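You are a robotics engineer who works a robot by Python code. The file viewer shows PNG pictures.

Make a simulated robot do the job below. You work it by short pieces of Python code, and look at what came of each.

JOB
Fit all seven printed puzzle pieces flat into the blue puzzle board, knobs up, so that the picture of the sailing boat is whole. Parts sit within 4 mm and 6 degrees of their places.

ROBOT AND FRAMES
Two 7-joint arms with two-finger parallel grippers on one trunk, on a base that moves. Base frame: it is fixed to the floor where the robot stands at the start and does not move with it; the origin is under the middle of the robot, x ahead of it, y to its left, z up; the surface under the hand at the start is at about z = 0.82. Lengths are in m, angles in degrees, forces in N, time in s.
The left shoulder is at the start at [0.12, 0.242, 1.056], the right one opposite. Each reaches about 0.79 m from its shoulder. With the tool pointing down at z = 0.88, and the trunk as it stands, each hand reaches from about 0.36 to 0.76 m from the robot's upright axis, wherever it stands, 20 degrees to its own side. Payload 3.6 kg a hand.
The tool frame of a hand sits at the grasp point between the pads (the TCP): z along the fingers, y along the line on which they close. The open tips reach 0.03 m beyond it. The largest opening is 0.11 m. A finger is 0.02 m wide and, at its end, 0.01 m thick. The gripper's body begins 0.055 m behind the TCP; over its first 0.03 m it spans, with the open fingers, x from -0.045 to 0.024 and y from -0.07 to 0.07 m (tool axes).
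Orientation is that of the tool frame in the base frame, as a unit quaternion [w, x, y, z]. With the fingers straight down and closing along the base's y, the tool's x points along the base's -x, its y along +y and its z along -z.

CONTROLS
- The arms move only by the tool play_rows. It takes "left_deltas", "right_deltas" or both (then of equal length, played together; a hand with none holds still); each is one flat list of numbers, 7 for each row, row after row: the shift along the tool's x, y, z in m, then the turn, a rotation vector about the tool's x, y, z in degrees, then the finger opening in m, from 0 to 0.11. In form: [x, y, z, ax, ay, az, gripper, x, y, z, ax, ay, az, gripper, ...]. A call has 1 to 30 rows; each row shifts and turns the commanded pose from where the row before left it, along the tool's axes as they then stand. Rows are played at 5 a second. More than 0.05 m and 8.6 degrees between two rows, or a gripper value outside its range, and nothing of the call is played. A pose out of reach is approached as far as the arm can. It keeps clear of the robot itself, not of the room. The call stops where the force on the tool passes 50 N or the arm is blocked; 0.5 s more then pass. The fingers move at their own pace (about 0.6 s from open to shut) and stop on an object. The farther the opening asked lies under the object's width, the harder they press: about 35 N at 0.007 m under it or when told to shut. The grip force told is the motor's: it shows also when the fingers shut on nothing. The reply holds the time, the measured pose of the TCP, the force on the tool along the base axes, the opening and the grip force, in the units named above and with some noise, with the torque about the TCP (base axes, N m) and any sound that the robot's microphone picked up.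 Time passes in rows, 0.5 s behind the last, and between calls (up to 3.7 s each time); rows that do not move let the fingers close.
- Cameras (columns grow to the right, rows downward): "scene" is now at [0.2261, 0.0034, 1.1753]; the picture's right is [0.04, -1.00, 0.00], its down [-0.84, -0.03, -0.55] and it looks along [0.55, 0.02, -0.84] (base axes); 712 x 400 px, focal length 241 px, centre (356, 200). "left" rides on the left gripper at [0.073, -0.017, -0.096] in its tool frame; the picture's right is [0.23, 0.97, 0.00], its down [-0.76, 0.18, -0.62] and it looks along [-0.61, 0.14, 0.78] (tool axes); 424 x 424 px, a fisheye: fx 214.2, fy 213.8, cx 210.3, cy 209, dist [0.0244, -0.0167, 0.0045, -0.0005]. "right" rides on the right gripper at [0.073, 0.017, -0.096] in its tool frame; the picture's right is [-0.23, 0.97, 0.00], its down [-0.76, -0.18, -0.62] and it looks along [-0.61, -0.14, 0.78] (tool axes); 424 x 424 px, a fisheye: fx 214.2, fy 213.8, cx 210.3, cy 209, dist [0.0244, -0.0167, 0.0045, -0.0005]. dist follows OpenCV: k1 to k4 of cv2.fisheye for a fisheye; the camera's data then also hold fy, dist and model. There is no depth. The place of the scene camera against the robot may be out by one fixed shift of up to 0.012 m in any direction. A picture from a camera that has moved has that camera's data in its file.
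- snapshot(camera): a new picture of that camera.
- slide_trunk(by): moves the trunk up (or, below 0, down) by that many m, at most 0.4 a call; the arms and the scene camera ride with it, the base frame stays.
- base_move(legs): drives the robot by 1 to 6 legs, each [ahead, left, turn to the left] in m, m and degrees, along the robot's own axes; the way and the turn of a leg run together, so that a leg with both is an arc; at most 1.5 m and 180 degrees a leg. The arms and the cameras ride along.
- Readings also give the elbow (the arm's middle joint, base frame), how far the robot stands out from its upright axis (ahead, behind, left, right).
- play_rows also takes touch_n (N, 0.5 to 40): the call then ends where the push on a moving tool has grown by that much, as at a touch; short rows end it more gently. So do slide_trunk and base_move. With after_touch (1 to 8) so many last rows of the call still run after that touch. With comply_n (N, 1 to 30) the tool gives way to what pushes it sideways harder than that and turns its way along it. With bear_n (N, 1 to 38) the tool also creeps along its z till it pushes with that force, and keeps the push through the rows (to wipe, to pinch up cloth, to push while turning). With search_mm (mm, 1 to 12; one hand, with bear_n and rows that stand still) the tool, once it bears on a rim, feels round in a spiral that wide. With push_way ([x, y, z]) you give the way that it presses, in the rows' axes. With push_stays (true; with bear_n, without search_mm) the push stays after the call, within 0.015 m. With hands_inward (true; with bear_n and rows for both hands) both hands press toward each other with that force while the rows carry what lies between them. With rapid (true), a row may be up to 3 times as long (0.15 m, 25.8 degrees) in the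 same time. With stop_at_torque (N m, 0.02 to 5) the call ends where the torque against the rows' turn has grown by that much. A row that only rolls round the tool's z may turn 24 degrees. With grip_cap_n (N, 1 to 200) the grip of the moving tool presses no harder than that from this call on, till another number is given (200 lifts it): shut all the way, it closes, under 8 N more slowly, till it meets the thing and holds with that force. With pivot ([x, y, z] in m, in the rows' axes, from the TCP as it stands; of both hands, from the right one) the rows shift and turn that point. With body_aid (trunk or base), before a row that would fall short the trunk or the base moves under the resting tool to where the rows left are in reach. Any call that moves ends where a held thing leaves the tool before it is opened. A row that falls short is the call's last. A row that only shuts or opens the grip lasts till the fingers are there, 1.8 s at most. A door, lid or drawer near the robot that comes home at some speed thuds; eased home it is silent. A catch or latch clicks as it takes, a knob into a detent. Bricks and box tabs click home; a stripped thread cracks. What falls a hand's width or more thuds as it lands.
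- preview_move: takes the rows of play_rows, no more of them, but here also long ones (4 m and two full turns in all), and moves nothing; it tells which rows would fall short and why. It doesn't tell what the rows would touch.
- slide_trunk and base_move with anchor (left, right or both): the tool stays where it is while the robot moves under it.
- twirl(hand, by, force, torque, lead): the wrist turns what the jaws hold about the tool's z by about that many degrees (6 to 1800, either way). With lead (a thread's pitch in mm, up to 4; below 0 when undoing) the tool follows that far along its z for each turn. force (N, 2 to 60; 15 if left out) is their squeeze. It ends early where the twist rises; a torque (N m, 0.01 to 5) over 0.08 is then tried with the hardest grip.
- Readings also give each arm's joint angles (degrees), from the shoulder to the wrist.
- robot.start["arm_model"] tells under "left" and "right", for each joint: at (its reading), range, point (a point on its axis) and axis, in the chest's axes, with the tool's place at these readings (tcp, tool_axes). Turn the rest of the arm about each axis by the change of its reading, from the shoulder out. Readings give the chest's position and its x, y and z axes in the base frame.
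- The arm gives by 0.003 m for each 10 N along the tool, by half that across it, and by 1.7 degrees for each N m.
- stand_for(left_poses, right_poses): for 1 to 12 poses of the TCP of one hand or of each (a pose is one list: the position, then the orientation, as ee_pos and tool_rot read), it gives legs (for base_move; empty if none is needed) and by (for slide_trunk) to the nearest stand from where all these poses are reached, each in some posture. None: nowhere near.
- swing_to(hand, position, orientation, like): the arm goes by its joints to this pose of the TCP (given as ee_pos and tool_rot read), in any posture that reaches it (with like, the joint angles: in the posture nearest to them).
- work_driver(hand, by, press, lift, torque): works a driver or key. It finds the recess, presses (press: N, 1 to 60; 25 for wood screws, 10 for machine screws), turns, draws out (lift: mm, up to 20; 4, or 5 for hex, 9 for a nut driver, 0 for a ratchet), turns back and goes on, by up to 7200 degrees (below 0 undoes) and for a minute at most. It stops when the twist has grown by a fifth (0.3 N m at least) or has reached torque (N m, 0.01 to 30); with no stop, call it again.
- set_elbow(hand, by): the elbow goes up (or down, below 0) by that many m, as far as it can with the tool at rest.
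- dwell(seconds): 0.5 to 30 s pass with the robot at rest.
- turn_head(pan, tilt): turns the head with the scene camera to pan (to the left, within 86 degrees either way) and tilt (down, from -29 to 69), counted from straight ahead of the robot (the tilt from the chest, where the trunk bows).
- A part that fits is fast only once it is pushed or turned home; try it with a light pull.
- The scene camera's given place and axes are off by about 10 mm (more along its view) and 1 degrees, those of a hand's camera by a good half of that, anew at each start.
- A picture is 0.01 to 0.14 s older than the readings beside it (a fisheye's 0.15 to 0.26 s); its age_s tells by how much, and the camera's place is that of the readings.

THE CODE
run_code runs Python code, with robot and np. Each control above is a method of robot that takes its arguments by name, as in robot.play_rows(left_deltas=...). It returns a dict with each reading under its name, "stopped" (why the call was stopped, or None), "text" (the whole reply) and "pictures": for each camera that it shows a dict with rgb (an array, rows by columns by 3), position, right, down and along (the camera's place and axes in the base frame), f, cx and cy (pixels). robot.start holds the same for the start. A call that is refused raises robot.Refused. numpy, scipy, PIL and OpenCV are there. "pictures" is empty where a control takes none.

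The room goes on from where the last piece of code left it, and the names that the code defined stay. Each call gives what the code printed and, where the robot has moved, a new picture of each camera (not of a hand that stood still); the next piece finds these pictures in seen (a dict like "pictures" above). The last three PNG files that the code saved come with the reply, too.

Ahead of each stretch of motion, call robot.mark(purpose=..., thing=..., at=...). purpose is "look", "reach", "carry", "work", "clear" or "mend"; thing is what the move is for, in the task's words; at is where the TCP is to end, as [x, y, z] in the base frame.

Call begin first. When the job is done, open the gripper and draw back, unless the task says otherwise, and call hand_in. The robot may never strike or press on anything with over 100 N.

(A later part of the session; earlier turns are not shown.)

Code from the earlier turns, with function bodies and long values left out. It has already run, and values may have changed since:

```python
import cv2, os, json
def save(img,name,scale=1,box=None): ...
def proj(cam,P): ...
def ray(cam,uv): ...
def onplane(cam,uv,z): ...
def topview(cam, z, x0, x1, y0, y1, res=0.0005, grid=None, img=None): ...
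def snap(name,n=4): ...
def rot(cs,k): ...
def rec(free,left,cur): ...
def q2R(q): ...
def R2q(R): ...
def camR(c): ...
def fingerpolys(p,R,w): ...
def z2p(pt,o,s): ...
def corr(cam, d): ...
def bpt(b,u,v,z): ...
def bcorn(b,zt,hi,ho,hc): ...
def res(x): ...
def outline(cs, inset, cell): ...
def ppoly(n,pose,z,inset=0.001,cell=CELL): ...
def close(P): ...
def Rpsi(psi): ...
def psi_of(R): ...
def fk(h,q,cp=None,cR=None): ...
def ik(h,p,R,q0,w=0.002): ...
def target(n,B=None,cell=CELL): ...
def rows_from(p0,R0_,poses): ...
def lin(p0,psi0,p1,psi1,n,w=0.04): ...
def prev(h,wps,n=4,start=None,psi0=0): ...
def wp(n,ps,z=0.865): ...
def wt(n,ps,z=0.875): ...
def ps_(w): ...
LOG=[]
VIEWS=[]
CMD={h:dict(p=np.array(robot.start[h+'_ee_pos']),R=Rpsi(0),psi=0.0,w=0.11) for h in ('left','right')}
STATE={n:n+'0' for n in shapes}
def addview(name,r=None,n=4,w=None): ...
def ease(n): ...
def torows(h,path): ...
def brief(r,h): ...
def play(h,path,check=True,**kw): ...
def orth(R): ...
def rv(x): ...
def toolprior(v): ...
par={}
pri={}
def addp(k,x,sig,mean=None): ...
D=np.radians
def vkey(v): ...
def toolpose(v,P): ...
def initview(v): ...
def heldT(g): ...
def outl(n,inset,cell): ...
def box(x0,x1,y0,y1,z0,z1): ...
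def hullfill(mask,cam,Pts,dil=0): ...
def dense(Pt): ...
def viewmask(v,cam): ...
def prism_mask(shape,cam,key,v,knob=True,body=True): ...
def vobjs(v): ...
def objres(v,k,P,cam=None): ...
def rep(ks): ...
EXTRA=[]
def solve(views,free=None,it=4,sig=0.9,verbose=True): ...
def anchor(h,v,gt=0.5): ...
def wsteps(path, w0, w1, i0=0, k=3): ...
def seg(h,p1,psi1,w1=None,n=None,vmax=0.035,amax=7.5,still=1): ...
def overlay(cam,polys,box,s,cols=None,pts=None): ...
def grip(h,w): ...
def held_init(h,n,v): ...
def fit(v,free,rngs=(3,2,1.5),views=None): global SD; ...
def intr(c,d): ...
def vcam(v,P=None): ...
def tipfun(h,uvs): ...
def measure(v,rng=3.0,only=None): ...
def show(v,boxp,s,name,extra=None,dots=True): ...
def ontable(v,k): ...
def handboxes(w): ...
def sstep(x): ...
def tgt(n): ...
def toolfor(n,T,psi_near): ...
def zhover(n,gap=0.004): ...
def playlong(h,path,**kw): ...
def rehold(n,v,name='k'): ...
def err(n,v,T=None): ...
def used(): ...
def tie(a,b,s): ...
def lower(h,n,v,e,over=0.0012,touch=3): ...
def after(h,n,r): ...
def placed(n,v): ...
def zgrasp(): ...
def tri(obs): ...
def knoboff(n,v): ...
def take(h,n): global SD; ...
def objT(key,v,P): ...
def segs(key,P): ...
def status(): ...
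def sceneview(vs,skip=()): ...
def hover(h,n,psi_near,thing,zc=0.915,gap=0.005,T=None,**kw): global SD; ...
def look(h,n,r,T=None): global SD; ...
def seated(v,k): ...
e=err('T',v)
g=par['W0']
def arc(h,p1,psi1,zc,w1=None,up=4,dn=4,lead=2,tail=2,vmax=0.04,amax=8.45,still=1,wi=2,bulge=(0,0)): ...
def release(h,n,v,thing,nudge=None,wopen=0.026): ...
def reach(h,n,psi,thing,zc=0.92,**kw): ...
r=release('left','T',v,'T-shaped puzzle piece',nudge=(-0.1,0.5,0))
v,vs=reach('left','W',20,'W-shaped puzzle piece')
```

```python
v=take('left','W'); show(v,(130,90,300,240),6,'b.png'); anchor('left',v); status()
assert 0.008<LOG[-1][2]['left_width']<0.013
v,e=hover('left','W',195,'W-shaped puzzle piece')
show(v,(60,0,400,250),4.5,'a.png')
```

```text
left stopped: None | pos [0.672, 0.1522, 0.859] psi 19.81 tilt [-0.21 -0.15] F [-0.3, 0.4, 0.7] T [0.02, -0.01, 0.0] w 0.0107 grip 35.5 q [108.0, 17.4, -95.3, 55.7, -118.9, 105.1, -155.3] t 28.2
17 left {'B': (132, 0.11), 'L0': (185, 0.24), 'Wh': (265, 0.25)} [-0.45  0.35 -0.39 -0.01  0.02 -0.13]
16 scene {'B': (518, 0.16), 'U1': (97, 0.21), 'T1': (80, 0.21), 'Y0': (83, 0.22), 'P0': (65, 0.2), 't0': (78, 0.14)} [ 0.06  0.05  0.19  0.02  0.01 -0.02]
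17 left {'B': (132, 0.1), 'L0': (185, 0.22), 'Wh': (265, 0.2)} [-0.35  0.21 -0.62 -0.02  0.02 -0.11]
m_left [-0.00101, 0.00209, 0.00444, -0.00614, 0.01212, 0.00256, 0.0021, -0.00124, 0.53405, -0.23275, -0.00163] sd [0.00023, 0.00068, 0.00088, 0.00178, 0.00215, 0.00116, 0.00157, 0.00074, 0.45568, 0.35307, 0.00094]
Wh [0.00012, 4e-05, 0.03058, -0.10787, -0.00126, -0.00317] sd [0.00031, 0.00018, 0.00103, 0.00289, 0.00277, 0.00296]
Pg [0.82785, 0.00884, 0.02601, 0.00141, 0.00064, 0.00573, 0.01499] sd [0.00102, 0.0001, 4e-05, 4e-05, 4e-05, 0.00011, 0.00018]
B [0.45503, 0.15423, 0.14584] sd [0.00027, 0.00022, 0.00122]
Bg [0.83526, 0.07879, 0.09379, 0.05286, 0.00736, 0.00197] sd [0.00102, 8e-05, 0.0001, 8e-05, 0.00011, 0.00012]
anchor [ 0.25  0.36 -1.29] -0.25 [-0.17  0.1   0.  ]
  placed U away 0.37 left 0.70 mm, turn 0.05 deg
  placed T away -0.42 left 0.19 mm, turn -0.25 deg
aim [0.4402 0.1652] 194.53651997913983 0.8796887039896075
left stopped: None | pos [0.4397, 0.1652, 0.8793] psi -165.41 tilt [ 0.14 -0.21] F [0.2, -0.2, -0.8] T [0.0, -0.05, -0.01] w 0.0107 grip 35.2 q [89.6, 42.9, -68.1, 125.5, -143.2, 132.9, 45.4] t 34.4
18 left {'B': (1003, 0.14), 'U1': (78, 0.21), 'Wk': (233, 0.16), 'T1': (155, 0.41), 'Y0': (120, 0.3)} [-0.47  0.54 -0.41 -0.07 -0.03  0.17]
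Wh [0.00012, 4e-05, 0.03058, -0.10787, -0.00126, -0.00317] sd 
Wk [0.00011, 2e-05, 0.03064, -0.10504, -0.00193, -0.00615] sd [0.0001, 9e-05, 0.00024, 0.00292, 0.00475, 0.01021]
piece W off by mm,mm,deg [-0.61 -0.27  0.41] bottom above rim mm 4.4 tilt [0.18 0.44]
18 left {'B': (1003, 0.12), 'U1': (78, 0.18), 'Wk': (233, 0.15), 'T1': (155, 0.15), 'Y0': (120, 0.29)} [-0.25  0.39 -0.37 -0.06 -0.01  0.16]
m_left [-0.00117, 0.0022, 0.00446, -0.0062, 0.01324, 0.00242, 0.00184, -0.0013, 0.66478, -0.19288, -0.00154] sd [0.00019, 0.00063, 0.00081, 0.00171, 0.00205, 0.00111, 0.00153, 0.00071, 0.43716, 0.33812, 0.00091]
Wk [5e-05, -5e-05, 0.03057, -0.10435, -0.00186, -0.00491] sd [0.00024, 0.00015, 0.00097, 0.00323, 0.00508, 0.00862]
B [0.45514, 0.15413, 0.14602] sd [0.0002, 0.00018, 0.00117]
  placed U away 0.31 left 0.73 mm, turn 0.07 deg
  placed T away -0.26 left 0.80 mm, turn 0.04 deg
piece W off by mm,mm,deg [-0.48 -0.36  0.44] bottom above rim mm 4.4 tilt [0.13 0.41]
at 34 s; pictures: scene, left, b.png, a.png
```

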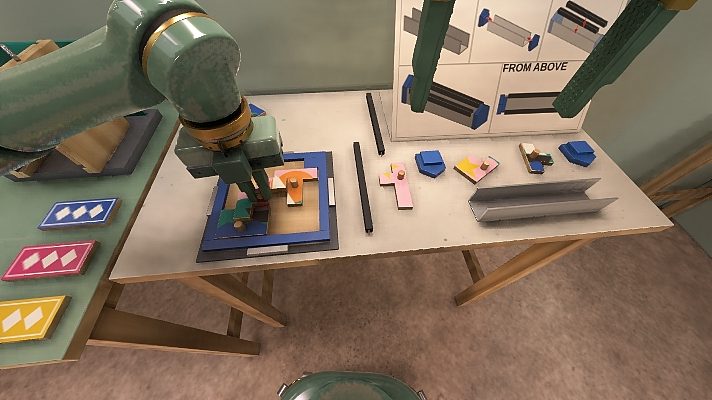

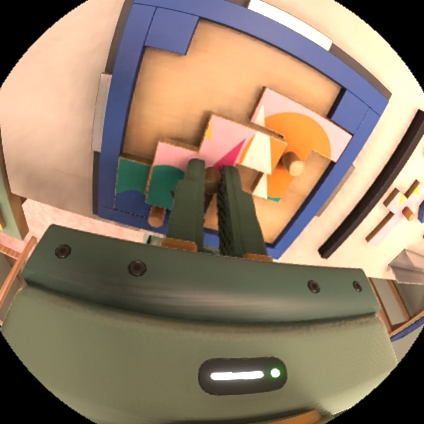

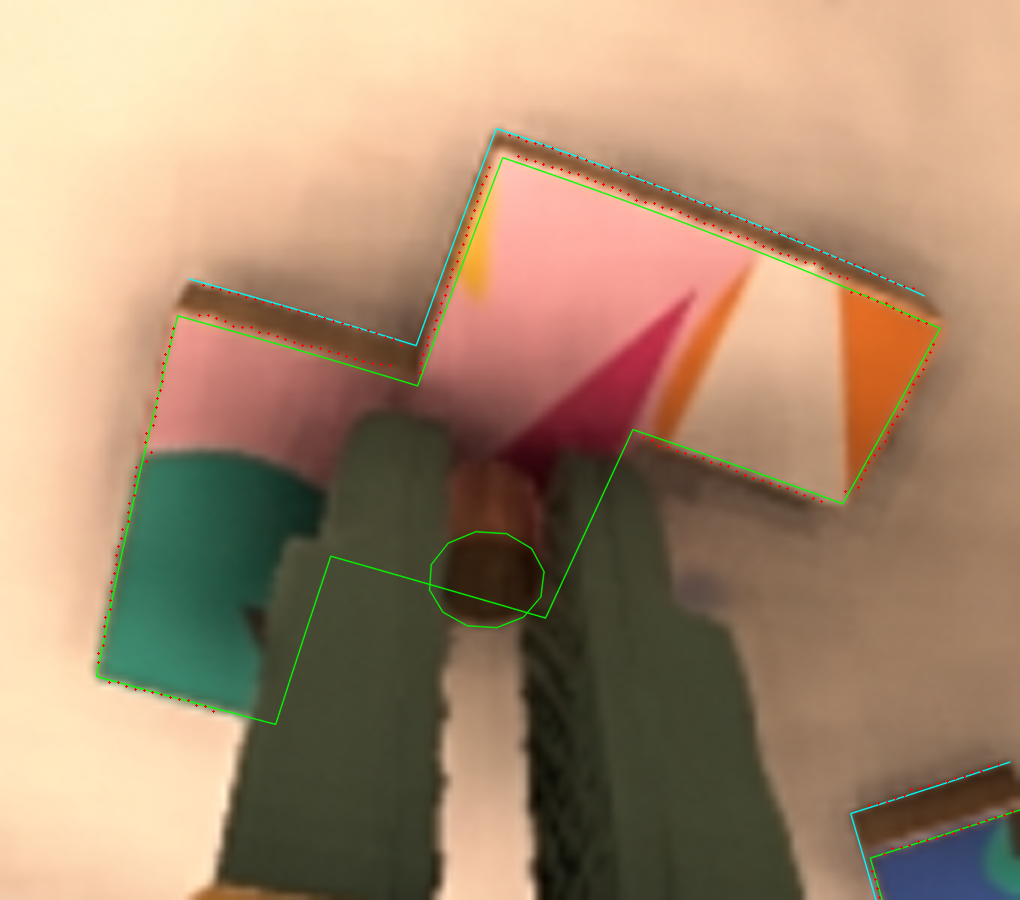

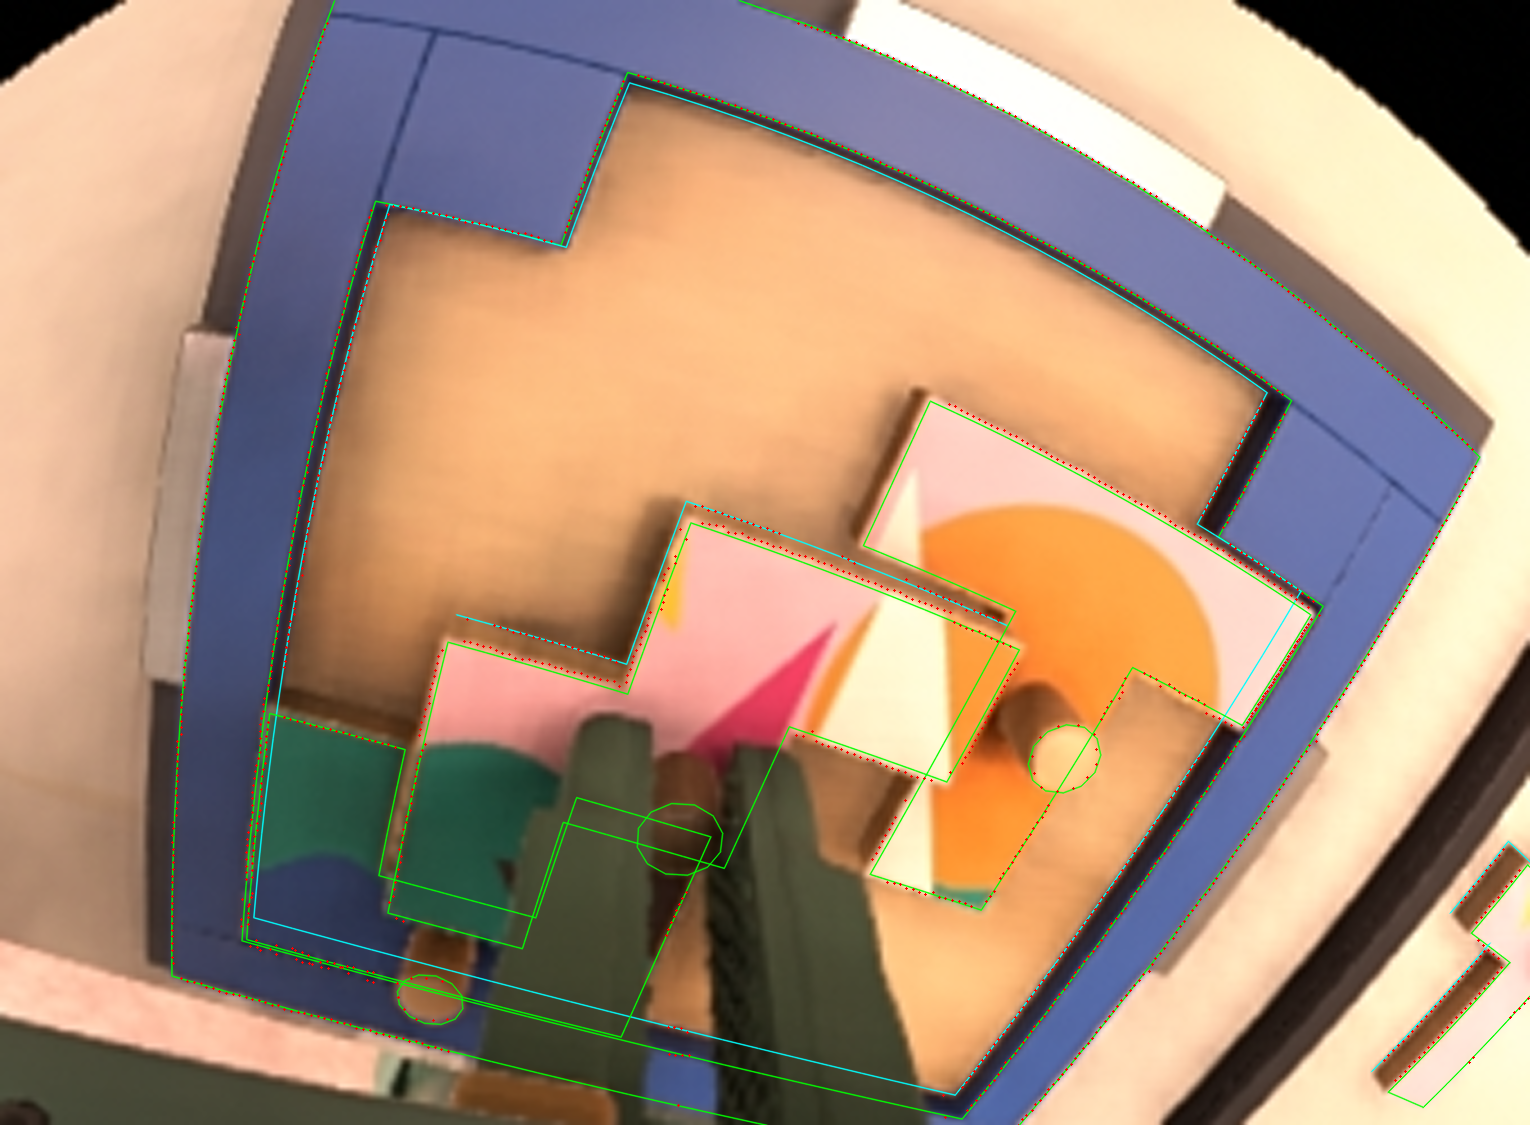

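```python
def tgt2(n,away=0,left=0,turn=0):
    T=tgt(n).copy(); c,s=np.cos(par['B'][2]),np.sin(par['B'][2]); T+=[(c*away-s*left)/1000,(s*away+c*left)/1000,D(turn)]; return T
e=err('W',v,tgt2('W',0,0.35)); e[2]=0.35
r=lower('left','W',v,e); v,e=after('left','W',r); rep(['Wk'])
show(v,(100,70,360,240),6,'a.png'); save(v['cam']['rgb'],'b.png',6,(100,70,360,240))
```

```text
piece W off by mm,mm,deg [-0.53 -0.6   0.43] bottom above rim mm 4.4 tilt [0.13 0.41]
left stopped: stopped in row 4 (left hand): the force on the tool changed by as much as was asked; the commanded pose now lies on the row's line, as far along as the tool got | pos [0.4411, 0.1664, 0.8785] psi -165.41 tilt [ 0.14 -0.21] F [-0.3, 0.0, 0.4] T [0.0, -0.02, 0.04] w 0.0107 grip 34.9 q [89.3, 43.0, -68.3, 125.2, -143.4, 132.5, 45.3] t 35.7
19 left {'B': (1012, 0.14), 'U1': (83, 0.53), 'Wk': (235, 0.14), 'T1': (143, 0.5), 'Y0': (119, 0.3)} [ 0.29 -0.8  -0.69 -0.13 -0.04  0.17]
piece W off by mm,mm,deg [1.11 0.16 0.3 ] bottom above rim mm 2.0 tilt [0.05 0.42]
Wk [5e-05, -4e-05, 0.03056, -0.10499, -0.00176, -0.00298] sd [9e-05, 8e-05, 0.00021, 0.0028, 0.00447, 0.00811]
at 36 s; pictures: scene, a.png, b.png
```

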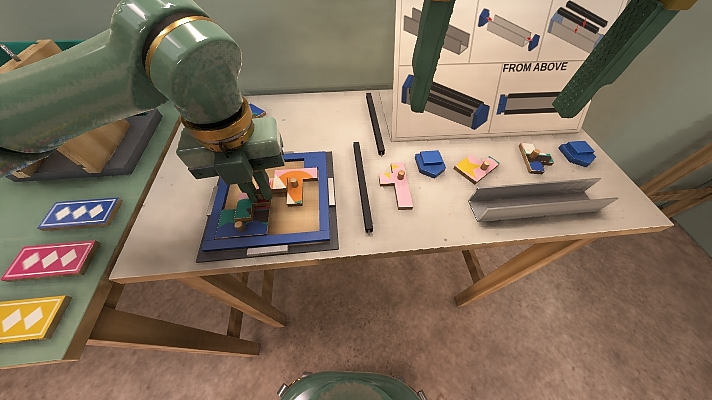

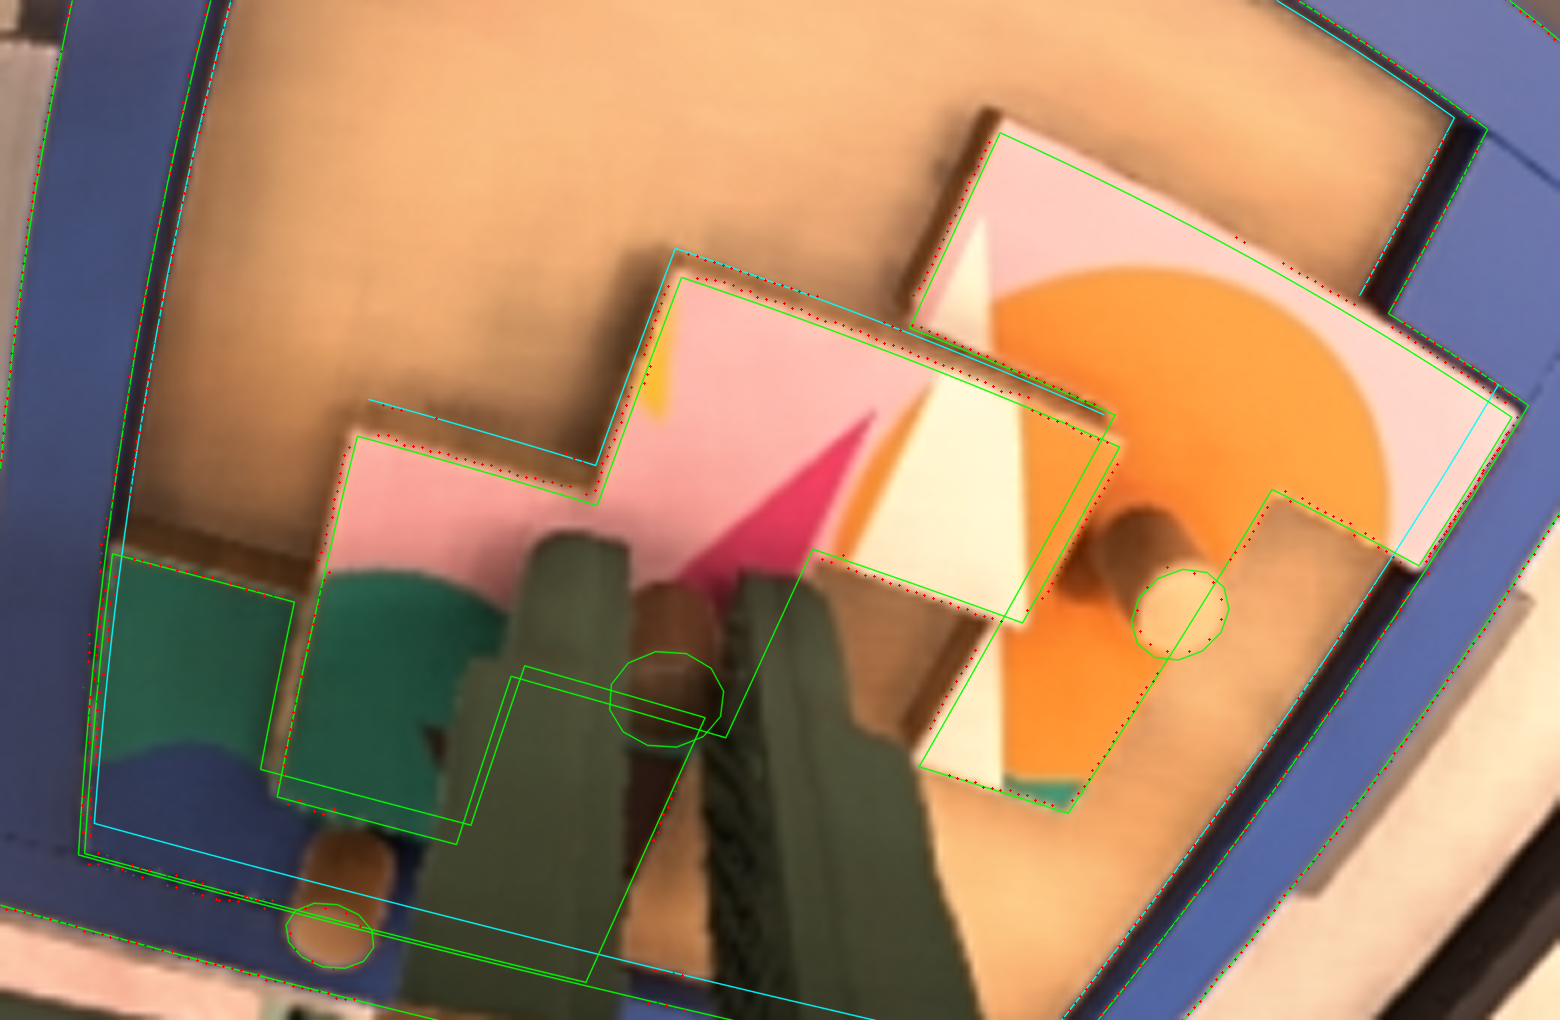

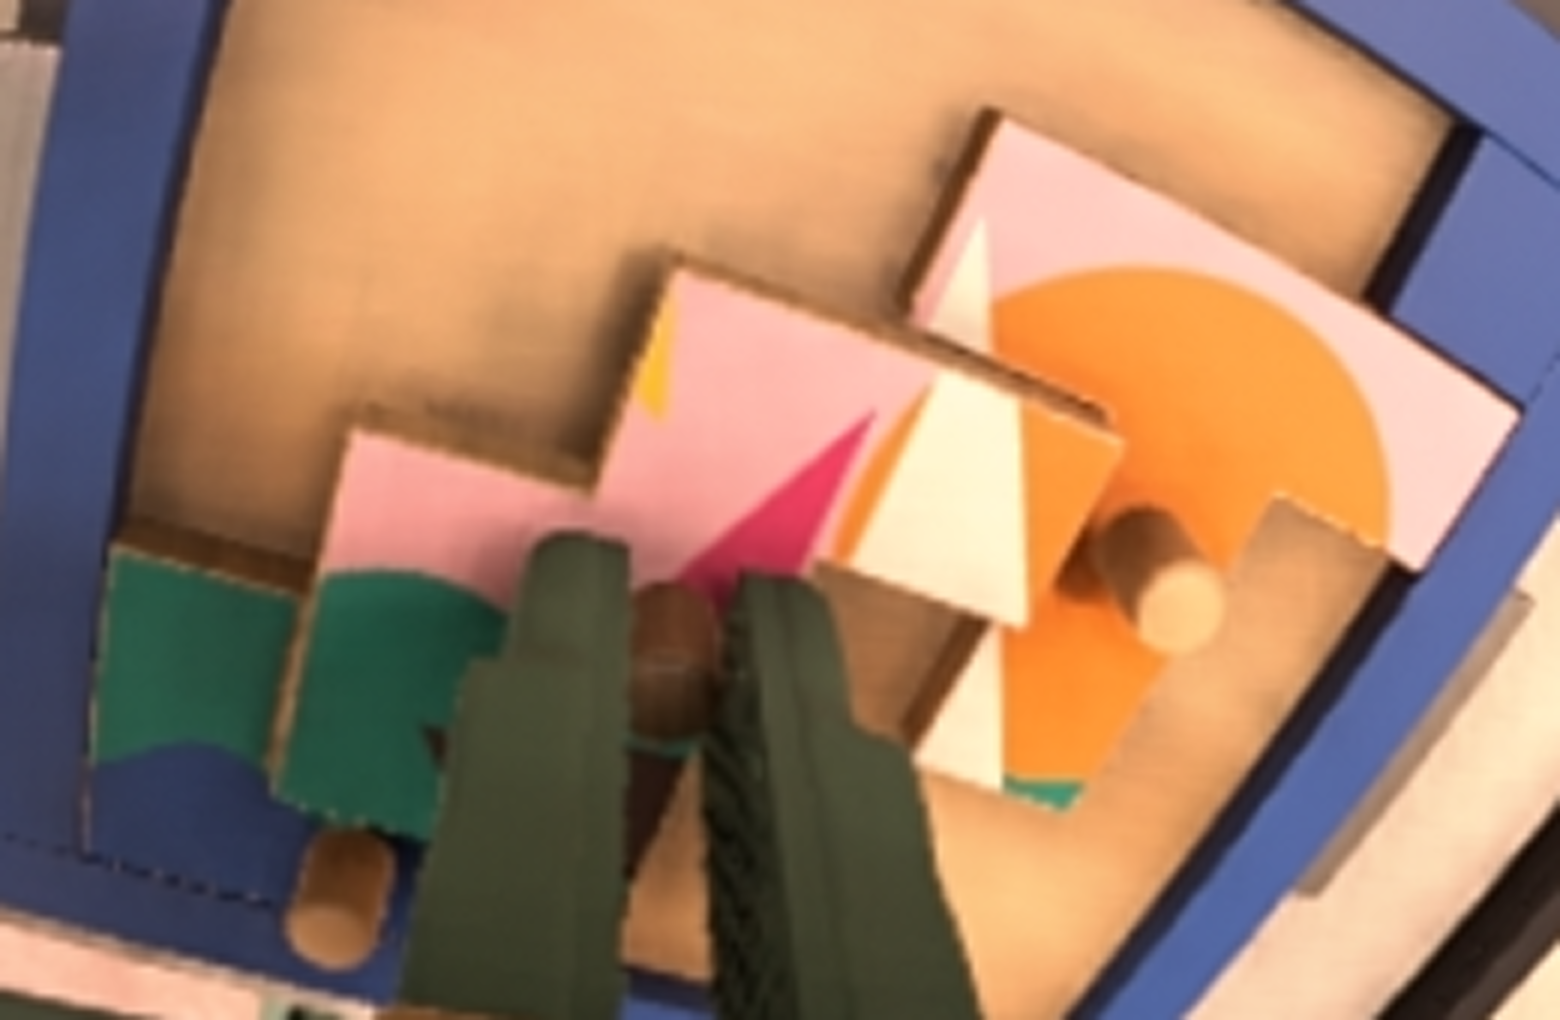

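```python
def local(v,keys,rngs=(2.5,1.5,1.5)):
    # refit these objects in this view alone, leaving the global values as they were
    keep={k:par[k].copy() for k in keys+[vkey(v)]}; fit(v,[vkey(v)]+keys,rngs); status(); out={k:par[k].copy() for k in keys}
    par.update({k:keep[k] for k in keys}); return out
print('view 18'); local(VIEWS[18],['U1','T1']); print('view 19'); o=local(v,['U1','T1'])
r=LOG[-1][2]; print(r['text'][:900])
v2=addview('scene'); 
a=cv2.resize(VIEWS[16]['cam']['rgb'][150:255,200:340],None,fx=6,fy=6,interpolation=cv2.INTER_CUBIC); b=cv2.resize(v2['cam']['rgb'][150:255,200:340],None,fx=6,fy=6,interpolation=cv2.INTER_CUBIC)
save(np.hstack([a,b]),'a.png')
save(np.vstack([topview(vcam(w),par['Bg'][0]+0.002,0.41,0.53,0.05,0.26,0.00017) for w in (VIEWS[18],v)]),'b.png')
```

```text
view 18
18 left {'B': (1004, 0.12), 'U1': (81, 0.21), 'Wk': (231, 0.16), 'T1': (177, 0.16), 'Y0': (118, 0.29)} [-0.25  0.38 -0.37 -0.05 -0.02  0.18]
18 left {'B': (1006, 0.12), 'U1': (81, 0.18), 'Wk': (231, 0.16), 'T1': (177, 0.16), 'Y0': (120, 0.29)} [-0.25  0.39 -0.37 -0.06 -0.02  0.18]
  placed U away 0.22 left 0.69 mm, turn 0.03 deg
  placed T away -0.23 left 0.89 mm, turn -0.04 deg
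view 19
19 left {'B': (1013, 0.13), 'U1': (82, 0.27), 'Wk': (236, 0.16), 'T1': (177, 0.14), 'Y0': (116, 0.3)} [ 0.32 -0.85 -0.72 -0.12 -0.04  0.2 ]
19 left {'B': (1014, 0.14), 'U1': (82, 0.24), 'Wk': (236, 0.16), 'T1': (178, 0.14), 'Y0': (118, 0.3)} [ 0.32 -0.84 -0.72 -0.12 -0.04  0.2 ]
  placed U away 0.36 left 0.29 mm, turn -0.35 deg
  placed T away 0.41 left 0.94 mm, turn -0.39 deg
time_s: 35.7
left_ee_pos: [0.4411, 0.1664, 0.8785]
left_tool_rot: [0.002, 0.992, 0.127, 0.001]
left_ft_force: [-0.3, 0.0, 0.4]
left_wrist_torque: [0.0, -0.02, 0.04]
left_width: 0.0107
left_grip_force: 34.9
left_joint angles: [89.3, 43.0, -68.3, 125.2, -143.4, 132.5, 45.3]
left_elbow: [0.3586, 0.4334, 0.9942]
right_ee_pos: [0.399, -0.0983, 1.0821]
right_tool_rot: [-0.002, 0.0, 1.0, 0.001]
right_ft_force: [-0.6, -0.1, 0.4]
right_wrist_torque: [0.01, -0.01, 0.0]
right_width: 0.1098
right_grip_force: 0.0
right_joint angles: [141.3, 31.3, -86.9, 113.0, -94.7, 119.9, -136.1]
right_elbow: [0.3502, -0.3787, 1.22]
left joints allow a turn about the tool's z of: [240.0, -140.0]
trunk travel left (down, up): [-0.175, 0.588]
robot x, y, heading: [0.0016, 0.0022, 0.2]
stands out: [0.534, 0.27, 0.505, 0.438]
chest position: [0.1022, 0.0001, 1.0618]
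chest axes: [[0.9595, 0.0, -0.2816], [0.0, 1.0, -0.00
at 36 s; pictures: a.png, b.png
```

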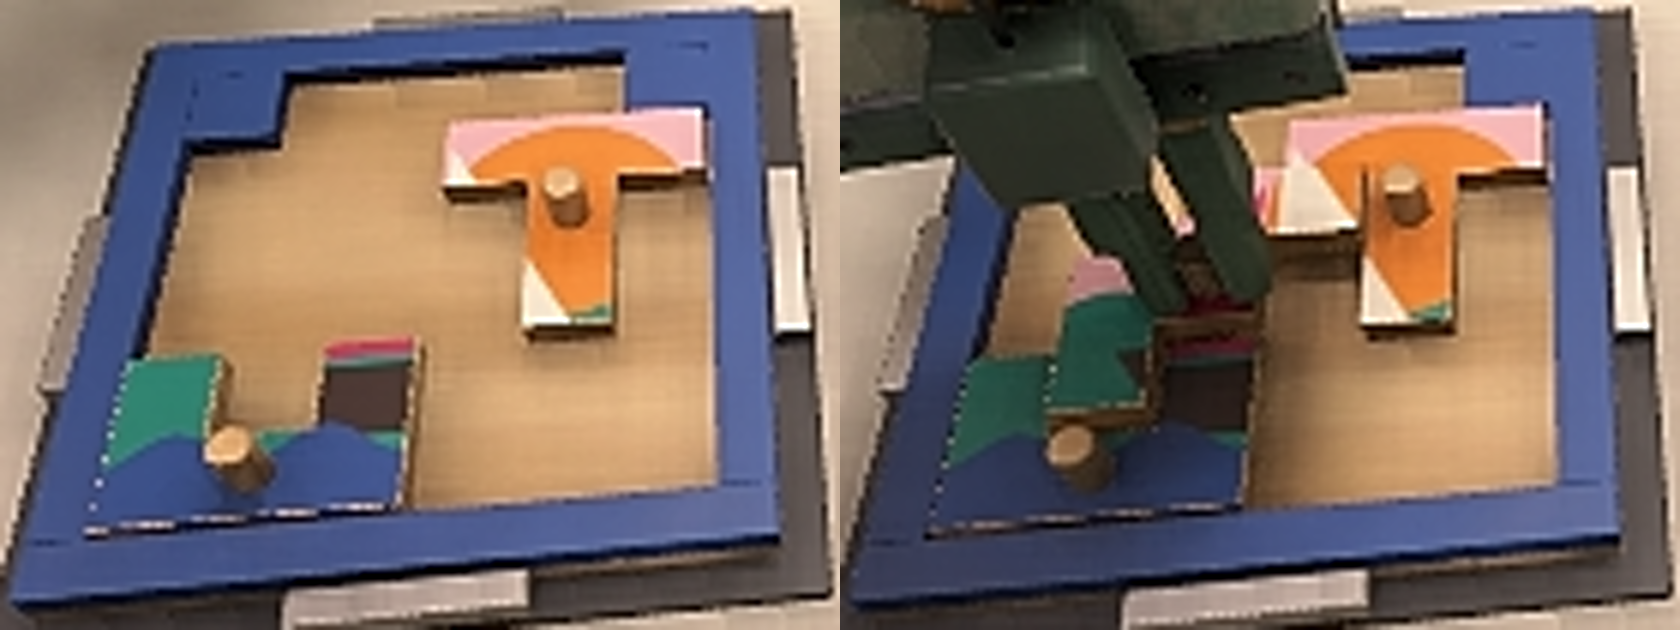

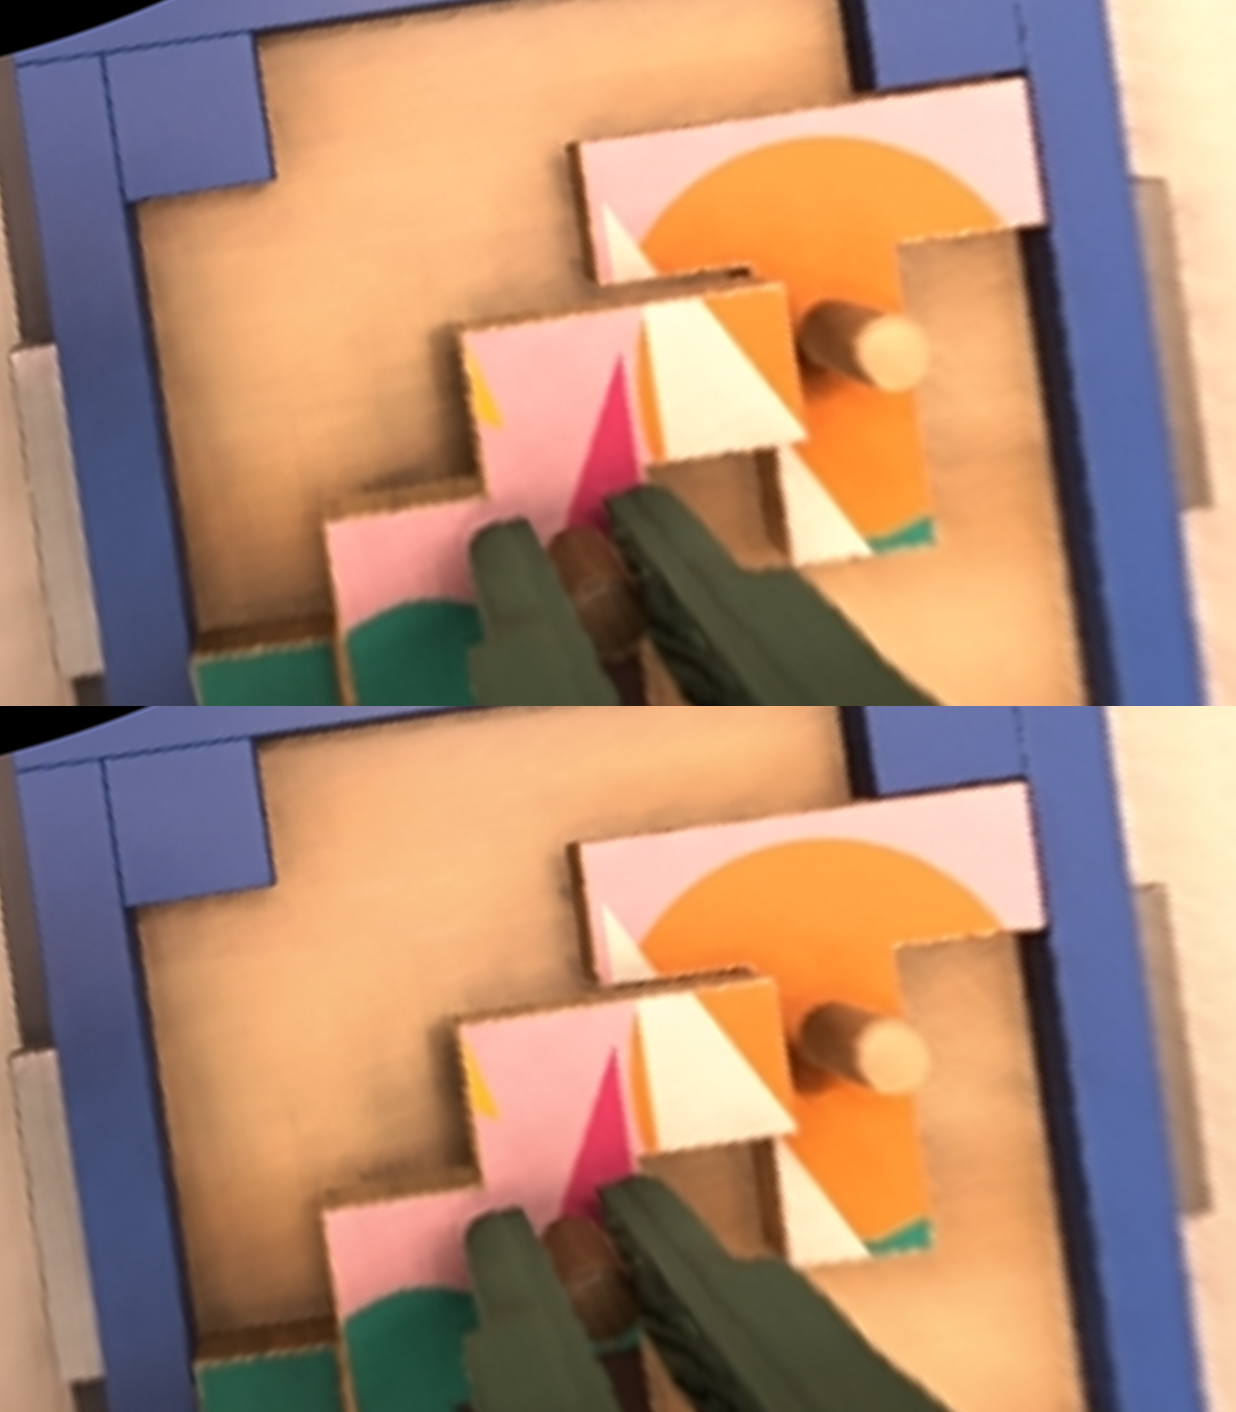

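```python
def renew(n,val):
    # the piece has moved: later views use a new estimate of its place
    old=STATE[n]; k=n+'1'+str(int(old[2:] or 0)+1); addp(k,val,[.001,.001,D(1.0)]); STATE[n]=k; return k
for n in 'UT':
    k=renew(n,o[n+'1']); v['state'][n]=k; v['meas'].pop(n+'1',None)
par['U12']=par[STATE['U']] if False else None; par.pop('U12')
pri[STATE['U']]=((par['U1']+o['U1'])/2,np.array([.0003,.0003,D(.25)]))
measure(v,1.5); SD=solve([v],free=[vkey(v),STATE['U'],STATE['T']],it=2); status()
anchor('left',v,0.0)
TW=tgt2('W',0.4,0.5,-0.15); e=err('W',v,TW)
robot.mark(purpose='mend',thing='W-shaped puzzle piece',at=[float(TW[0]),float(TW[1]),0.868])
def shift(h,e,dz=0.0,still=1):
    c=CMD[h]; p=c['p']+np.r_[-e[:2]/1000,dz]; return play(h,[(p,c['psi']-e[2],c['w'])]*(1+still),check=False)
r=shift('left',e,0.0003); v,_=after('left','W',r); e=err('W',v,TW); local(v,[STATE['U'],STATE['T']])
```

```text
19 left {'B': (1013, 0.13), 'U11': (82, 0.27), 'Wk': (236, 0.16), 'T11': (178, 0.14), 'Y0': (118, 0.3)} [ 0.33 -0.84 -0.71 -0.12 -0.03  0.2 ]
  placed U away 0.41 left 0.31 mm, turn -0.20 deg
  placed T away 0.42 left 0.96 mm, turn -0.41 deg
anchor [ 0.76 -0.49  9.94] 0.52 [-0.28 -0.08 -0.  ]
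piece W off by mm,mm,deg [ 0.82 -0.42  0.47] bottom above rim mm 1.9 tilt [0.06 0.42]
left stopped: None | pos [0.439, 0.1656, 0.8774] psi -165.86 tilt [ 0.04 -0.34] F [-0.2, 0.3, 0.8] T [-0.01, 0.03, 0.04] w 0.0107 grip 35.3 q [89.4, 43.0, -68.4, 125.5, -143.2, 132.4, 45.1] t 36.2
21 left {'B': (1014, 0.13), 'U11': (82, 0.31), 'Wk': (232, 0.12), 'T11': (179, 0.16), 'Y0': (111, 0.29)} [ 2.14  0.32 -0.77 -0.04 -0.08  0.18]
piece W off by mm,mm,deg [ 0.75 -0.06 -0.1 ] bottom above rim mm 2.0 tilt [0.19 0.44]
piece W off by mm,mm,deg [ 0.43 -0.61  0.05] bottom above rim mm 2.0 tilt [0.19 0.44]
21 left {'B': (1013, 0.13), 'U11': (81, 0.32), 'Wk': (233, 0.13), 'T11': (179, 0.15), 'Y0': (111, 0.3)} [ 2.14  0.33 -0.77 -0.04 -0.08  0.18]
21 left {'B': (1013, 0.13), 'U11': (81, 0.32), 'Wk': (233, 0.13), 'T11': (179, 0.16), 'Y0': (111, 0.29)} [ 2.15  0.33 -0.78 -0.04 -0.08  0.18]
  placed U away 0.42 left 0.33 mm, turn -0.21 deg
  placed T away 0.39 left 0.97 mm, turn -0.41 deg
at 36 s; pictures: scene
```

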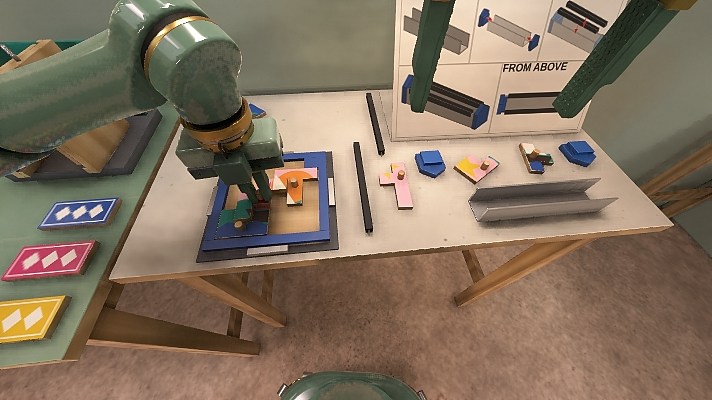

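```python
def settle(h,n,T=None,s=0.5):
    r=robot.dwell(seconds=s); brief(r,h); LOG.append((h,dict(CMD[h]),r)); v=addview(h,r); initview(v); fit(v,[vkey(v),STATE[n]]); return v,err(n,v,T)
VIEWS[21].pop('meas')
print(CMD['left']['p'])
v,e=settle('left','W',TW); print(v['cam']['position'],VIEWS[21]['cam']['position'],v['cam']['age_s']); local(v,[STATE['U'],STATE['T']])
```

```text
[0.4406 0.1657 0.877 ]
left stopped: None | pos [0.4391, 0.1657, 0.8774] psi -165.86 tilt [ 0.03 -0.23] F [0.1, 0.1, -0.2] T [0.01, 0.0, -0.03] w 0.0107 grip 35.0 q [89.4, 43.0, -68.4, 125.5, -143.2, 132.5, 45.1] t 36.7
22 left {'B': (1012, 0.12), 'U11': (82, 0.26), 'Wk': (226, 0.15), 'T11': (182, 0.16), 'Y0': (109, 0.32)} [ 1.    0.32 -0.62 -0.08 -0.06  0.07]
piece W off by mm,mm,deg [-0.65 -0.55 -0.01] bottom above rim mm 2.1 tilt [0.23 0.48]
[0.5054 0.1988 0.9728] [0.5053 0.1987 0.9729] 0.201
22 left {'B': (1010, 0.12), 'U11': (83, 0.27), 'Wk': (225, 0.14), 'T11': (184, 0.16), 'Y0': (109, 0.32)} [ 1.    0.33 -0.6  -0.08 -0.06  0.07]
22 left {'B': (1010, 0.12), 'U11': (83, 0.22), 'Wk': (225, 0.14), 'T11': (183, 0.15), 'Y0': (108, 0.32)} [ 1.    0.32 -0.61 -0.08 -0.06  0.07]
  placed U away 0.38 left 0.32 mm, turn -0.17 deg
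  placed T away 0.41 left 0.98 mm, turn -0.44 deg
at 37 s; pictures: scene
```

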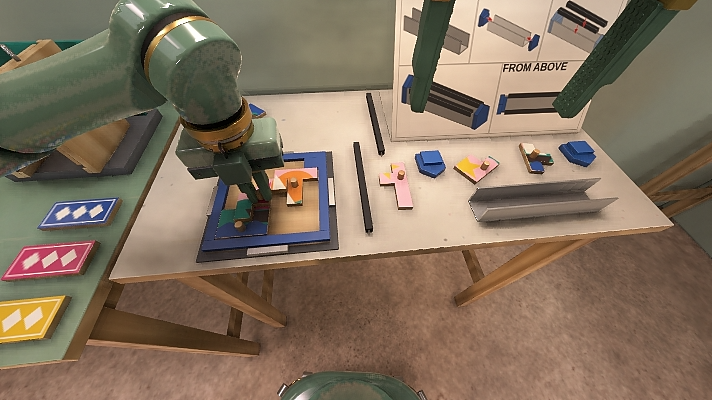

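```python
r=shift('left',e*np.array([0.85,0.9,1]),0.0,still=0); v,e=settle('left','W',TW); local(v,[STATE['U'],STATE['T']],(1.5,))
```

```text
left stopped: None | pos [0.4393, 0.1661, 0.8762] psi -165.86 tilt [ 0.04 -0.34] F [-0.1, 0.2, -0.6] T [-0.03, 0.0, 0.06] w 0.0107 grip 35.5 q [89.3, 43.2, -68.4, 125.4, -143.2, 132.3, 44.9] t 37.1
left stopped: None | pos [0.4393, 0.1661, 0.8762] psi -165.86 tilt [ 0.03 -0.23] F [-0.2, 0.1, -0.6] T [0.01, 0.0, 0.0] w 0.0107 grip 34.8 q [89.3, 43.2, -68.4, 125.4, -143.2, 132.3, 44.9] t 37.6
23 left {'B': (1017, 0.13), 'U11': (76, 0.24), 'Wk': (223, 0.15), 'T11': (180, 0.17), 'Y0': (115, 0.28)} [ 0.59  0.28 -0.24 -0.07 -0.06  0.07]
piece W off by mm,mm,deg [-0.17  0.51  0.07] bottom above rim mm 1.4 tilt [0.16 0.42]
23 left {'B': (1017, 0.13), 'U11': (76, 0.24), 'Wk': (223, 0.15), 'T11': (180, 0.17), 'Y0': (116, 0.26)} [ 0.6   0.27 -0.22 -0.06 -0.06  0.07]
  placed U away 0.39 left 0.34 mm, turn -0.19 deg
  placed T away 0.41 left 0.92 mm, turn -0.43 deg
at 38 s; pictures: scene
```

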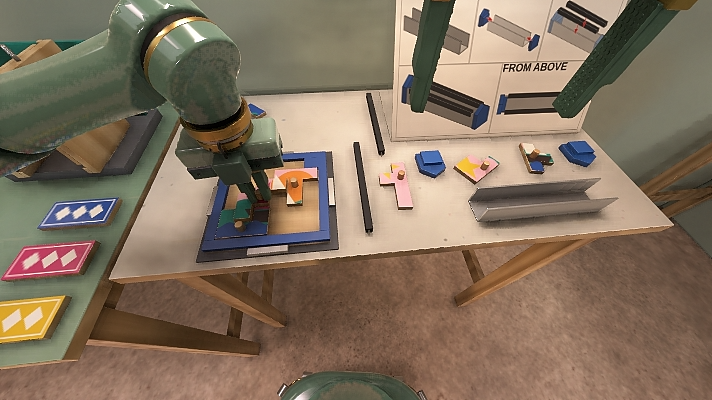

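```python
def sink(h,n,v,e=(0,0,0),over=0.0008,touch=3,step=0.002):
    t,R=objT(v['state'][n],v,par); drop=t[2]-(par['Bg'][0]+par['Bg'][5])+over
    c=CMD[h]; e=np.array(e,float); p=c['p']-np.r_[e[:2]/1000,0]; a=c['psi']-e[2]
    m=int(np.ceil(drop/step)); path=[(p-[0,0,z],a,c['w']) for z in np.linspace(0,drop,m+1)[1:]]
    return play(h,path,touch_n=touch,check=False)
robot.mark(purpose='carry',thing='W-shaped puzzle piece',at=[float(TW[0]),float(TW[1]),0.868])
r=sink('left','W',v,(0,0.3,0)); v,e=settle('left','W'); o=local(v,[STATE['U'],STATE['T']],(2,1.5))
show(v,(100,70,360,240),6,'a.png'); save(v['cam']['rgb'],'b.png',6,(100,70,360,240))
```

```text
left stopped: stopped in row 5 (left hand): the force on the tool changed by as much as was asked; the commanded pose now lies on the row's line, as far along as the tool got | pos [0.441, 0.1664, 0.8672] psi -165.86 tilt [ 0.03 -0.23] F [-0.8, 0.0, 1.5] T [0.08, -0.02, 0.02] w 0.0107 grip 35.2 q [88.2, 43.3, -68.9, 125.4, -143.9, 131.3, 45.3] t 39.4
left stopped: None | pos [0.441, 0.1664, 0.8672] psi -165.86 tilt [ 0.03 -0.23] F [-0.5, 0.0, 1.8] T [0.06, 0.02, -0.01] w 0.0107 grip 35.4 q [88.2, 43.3, -68.9, 125.4, -143.9, 131.3, 45.3] t 39.9
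24 left {'B': (996, 0.12), 'U11': (82, 0.25), 'Wk': (265, 0.13), 'T11': (190, 0.17), 'Y0': (107, 0.31)} [ 0.06  0.03 -0.28  0.02 -0.02  0.12]
piece W off by mm,mm,deg [ 0.25  0.99 -0.2 ] bottom above rim mm -7.0 tilt [0.49 0.33]
24 left {'B': (996, 0.12), 'U11': (83, 0.25), 'Wk': (264, 0.13), 'T11': (190, 0.18), 'Y0': (107, 0.32)} [ 0.06  0.04 -0.29  0.01 -0.02  0.11]
  placed U away 0.41 left 0.31 mm, turn -0.20 deg
  placed T away 0.42 left 1.00 mm, turn -0.43 deg
at 40 s; pictures: scene, left, a.png, b.png
```

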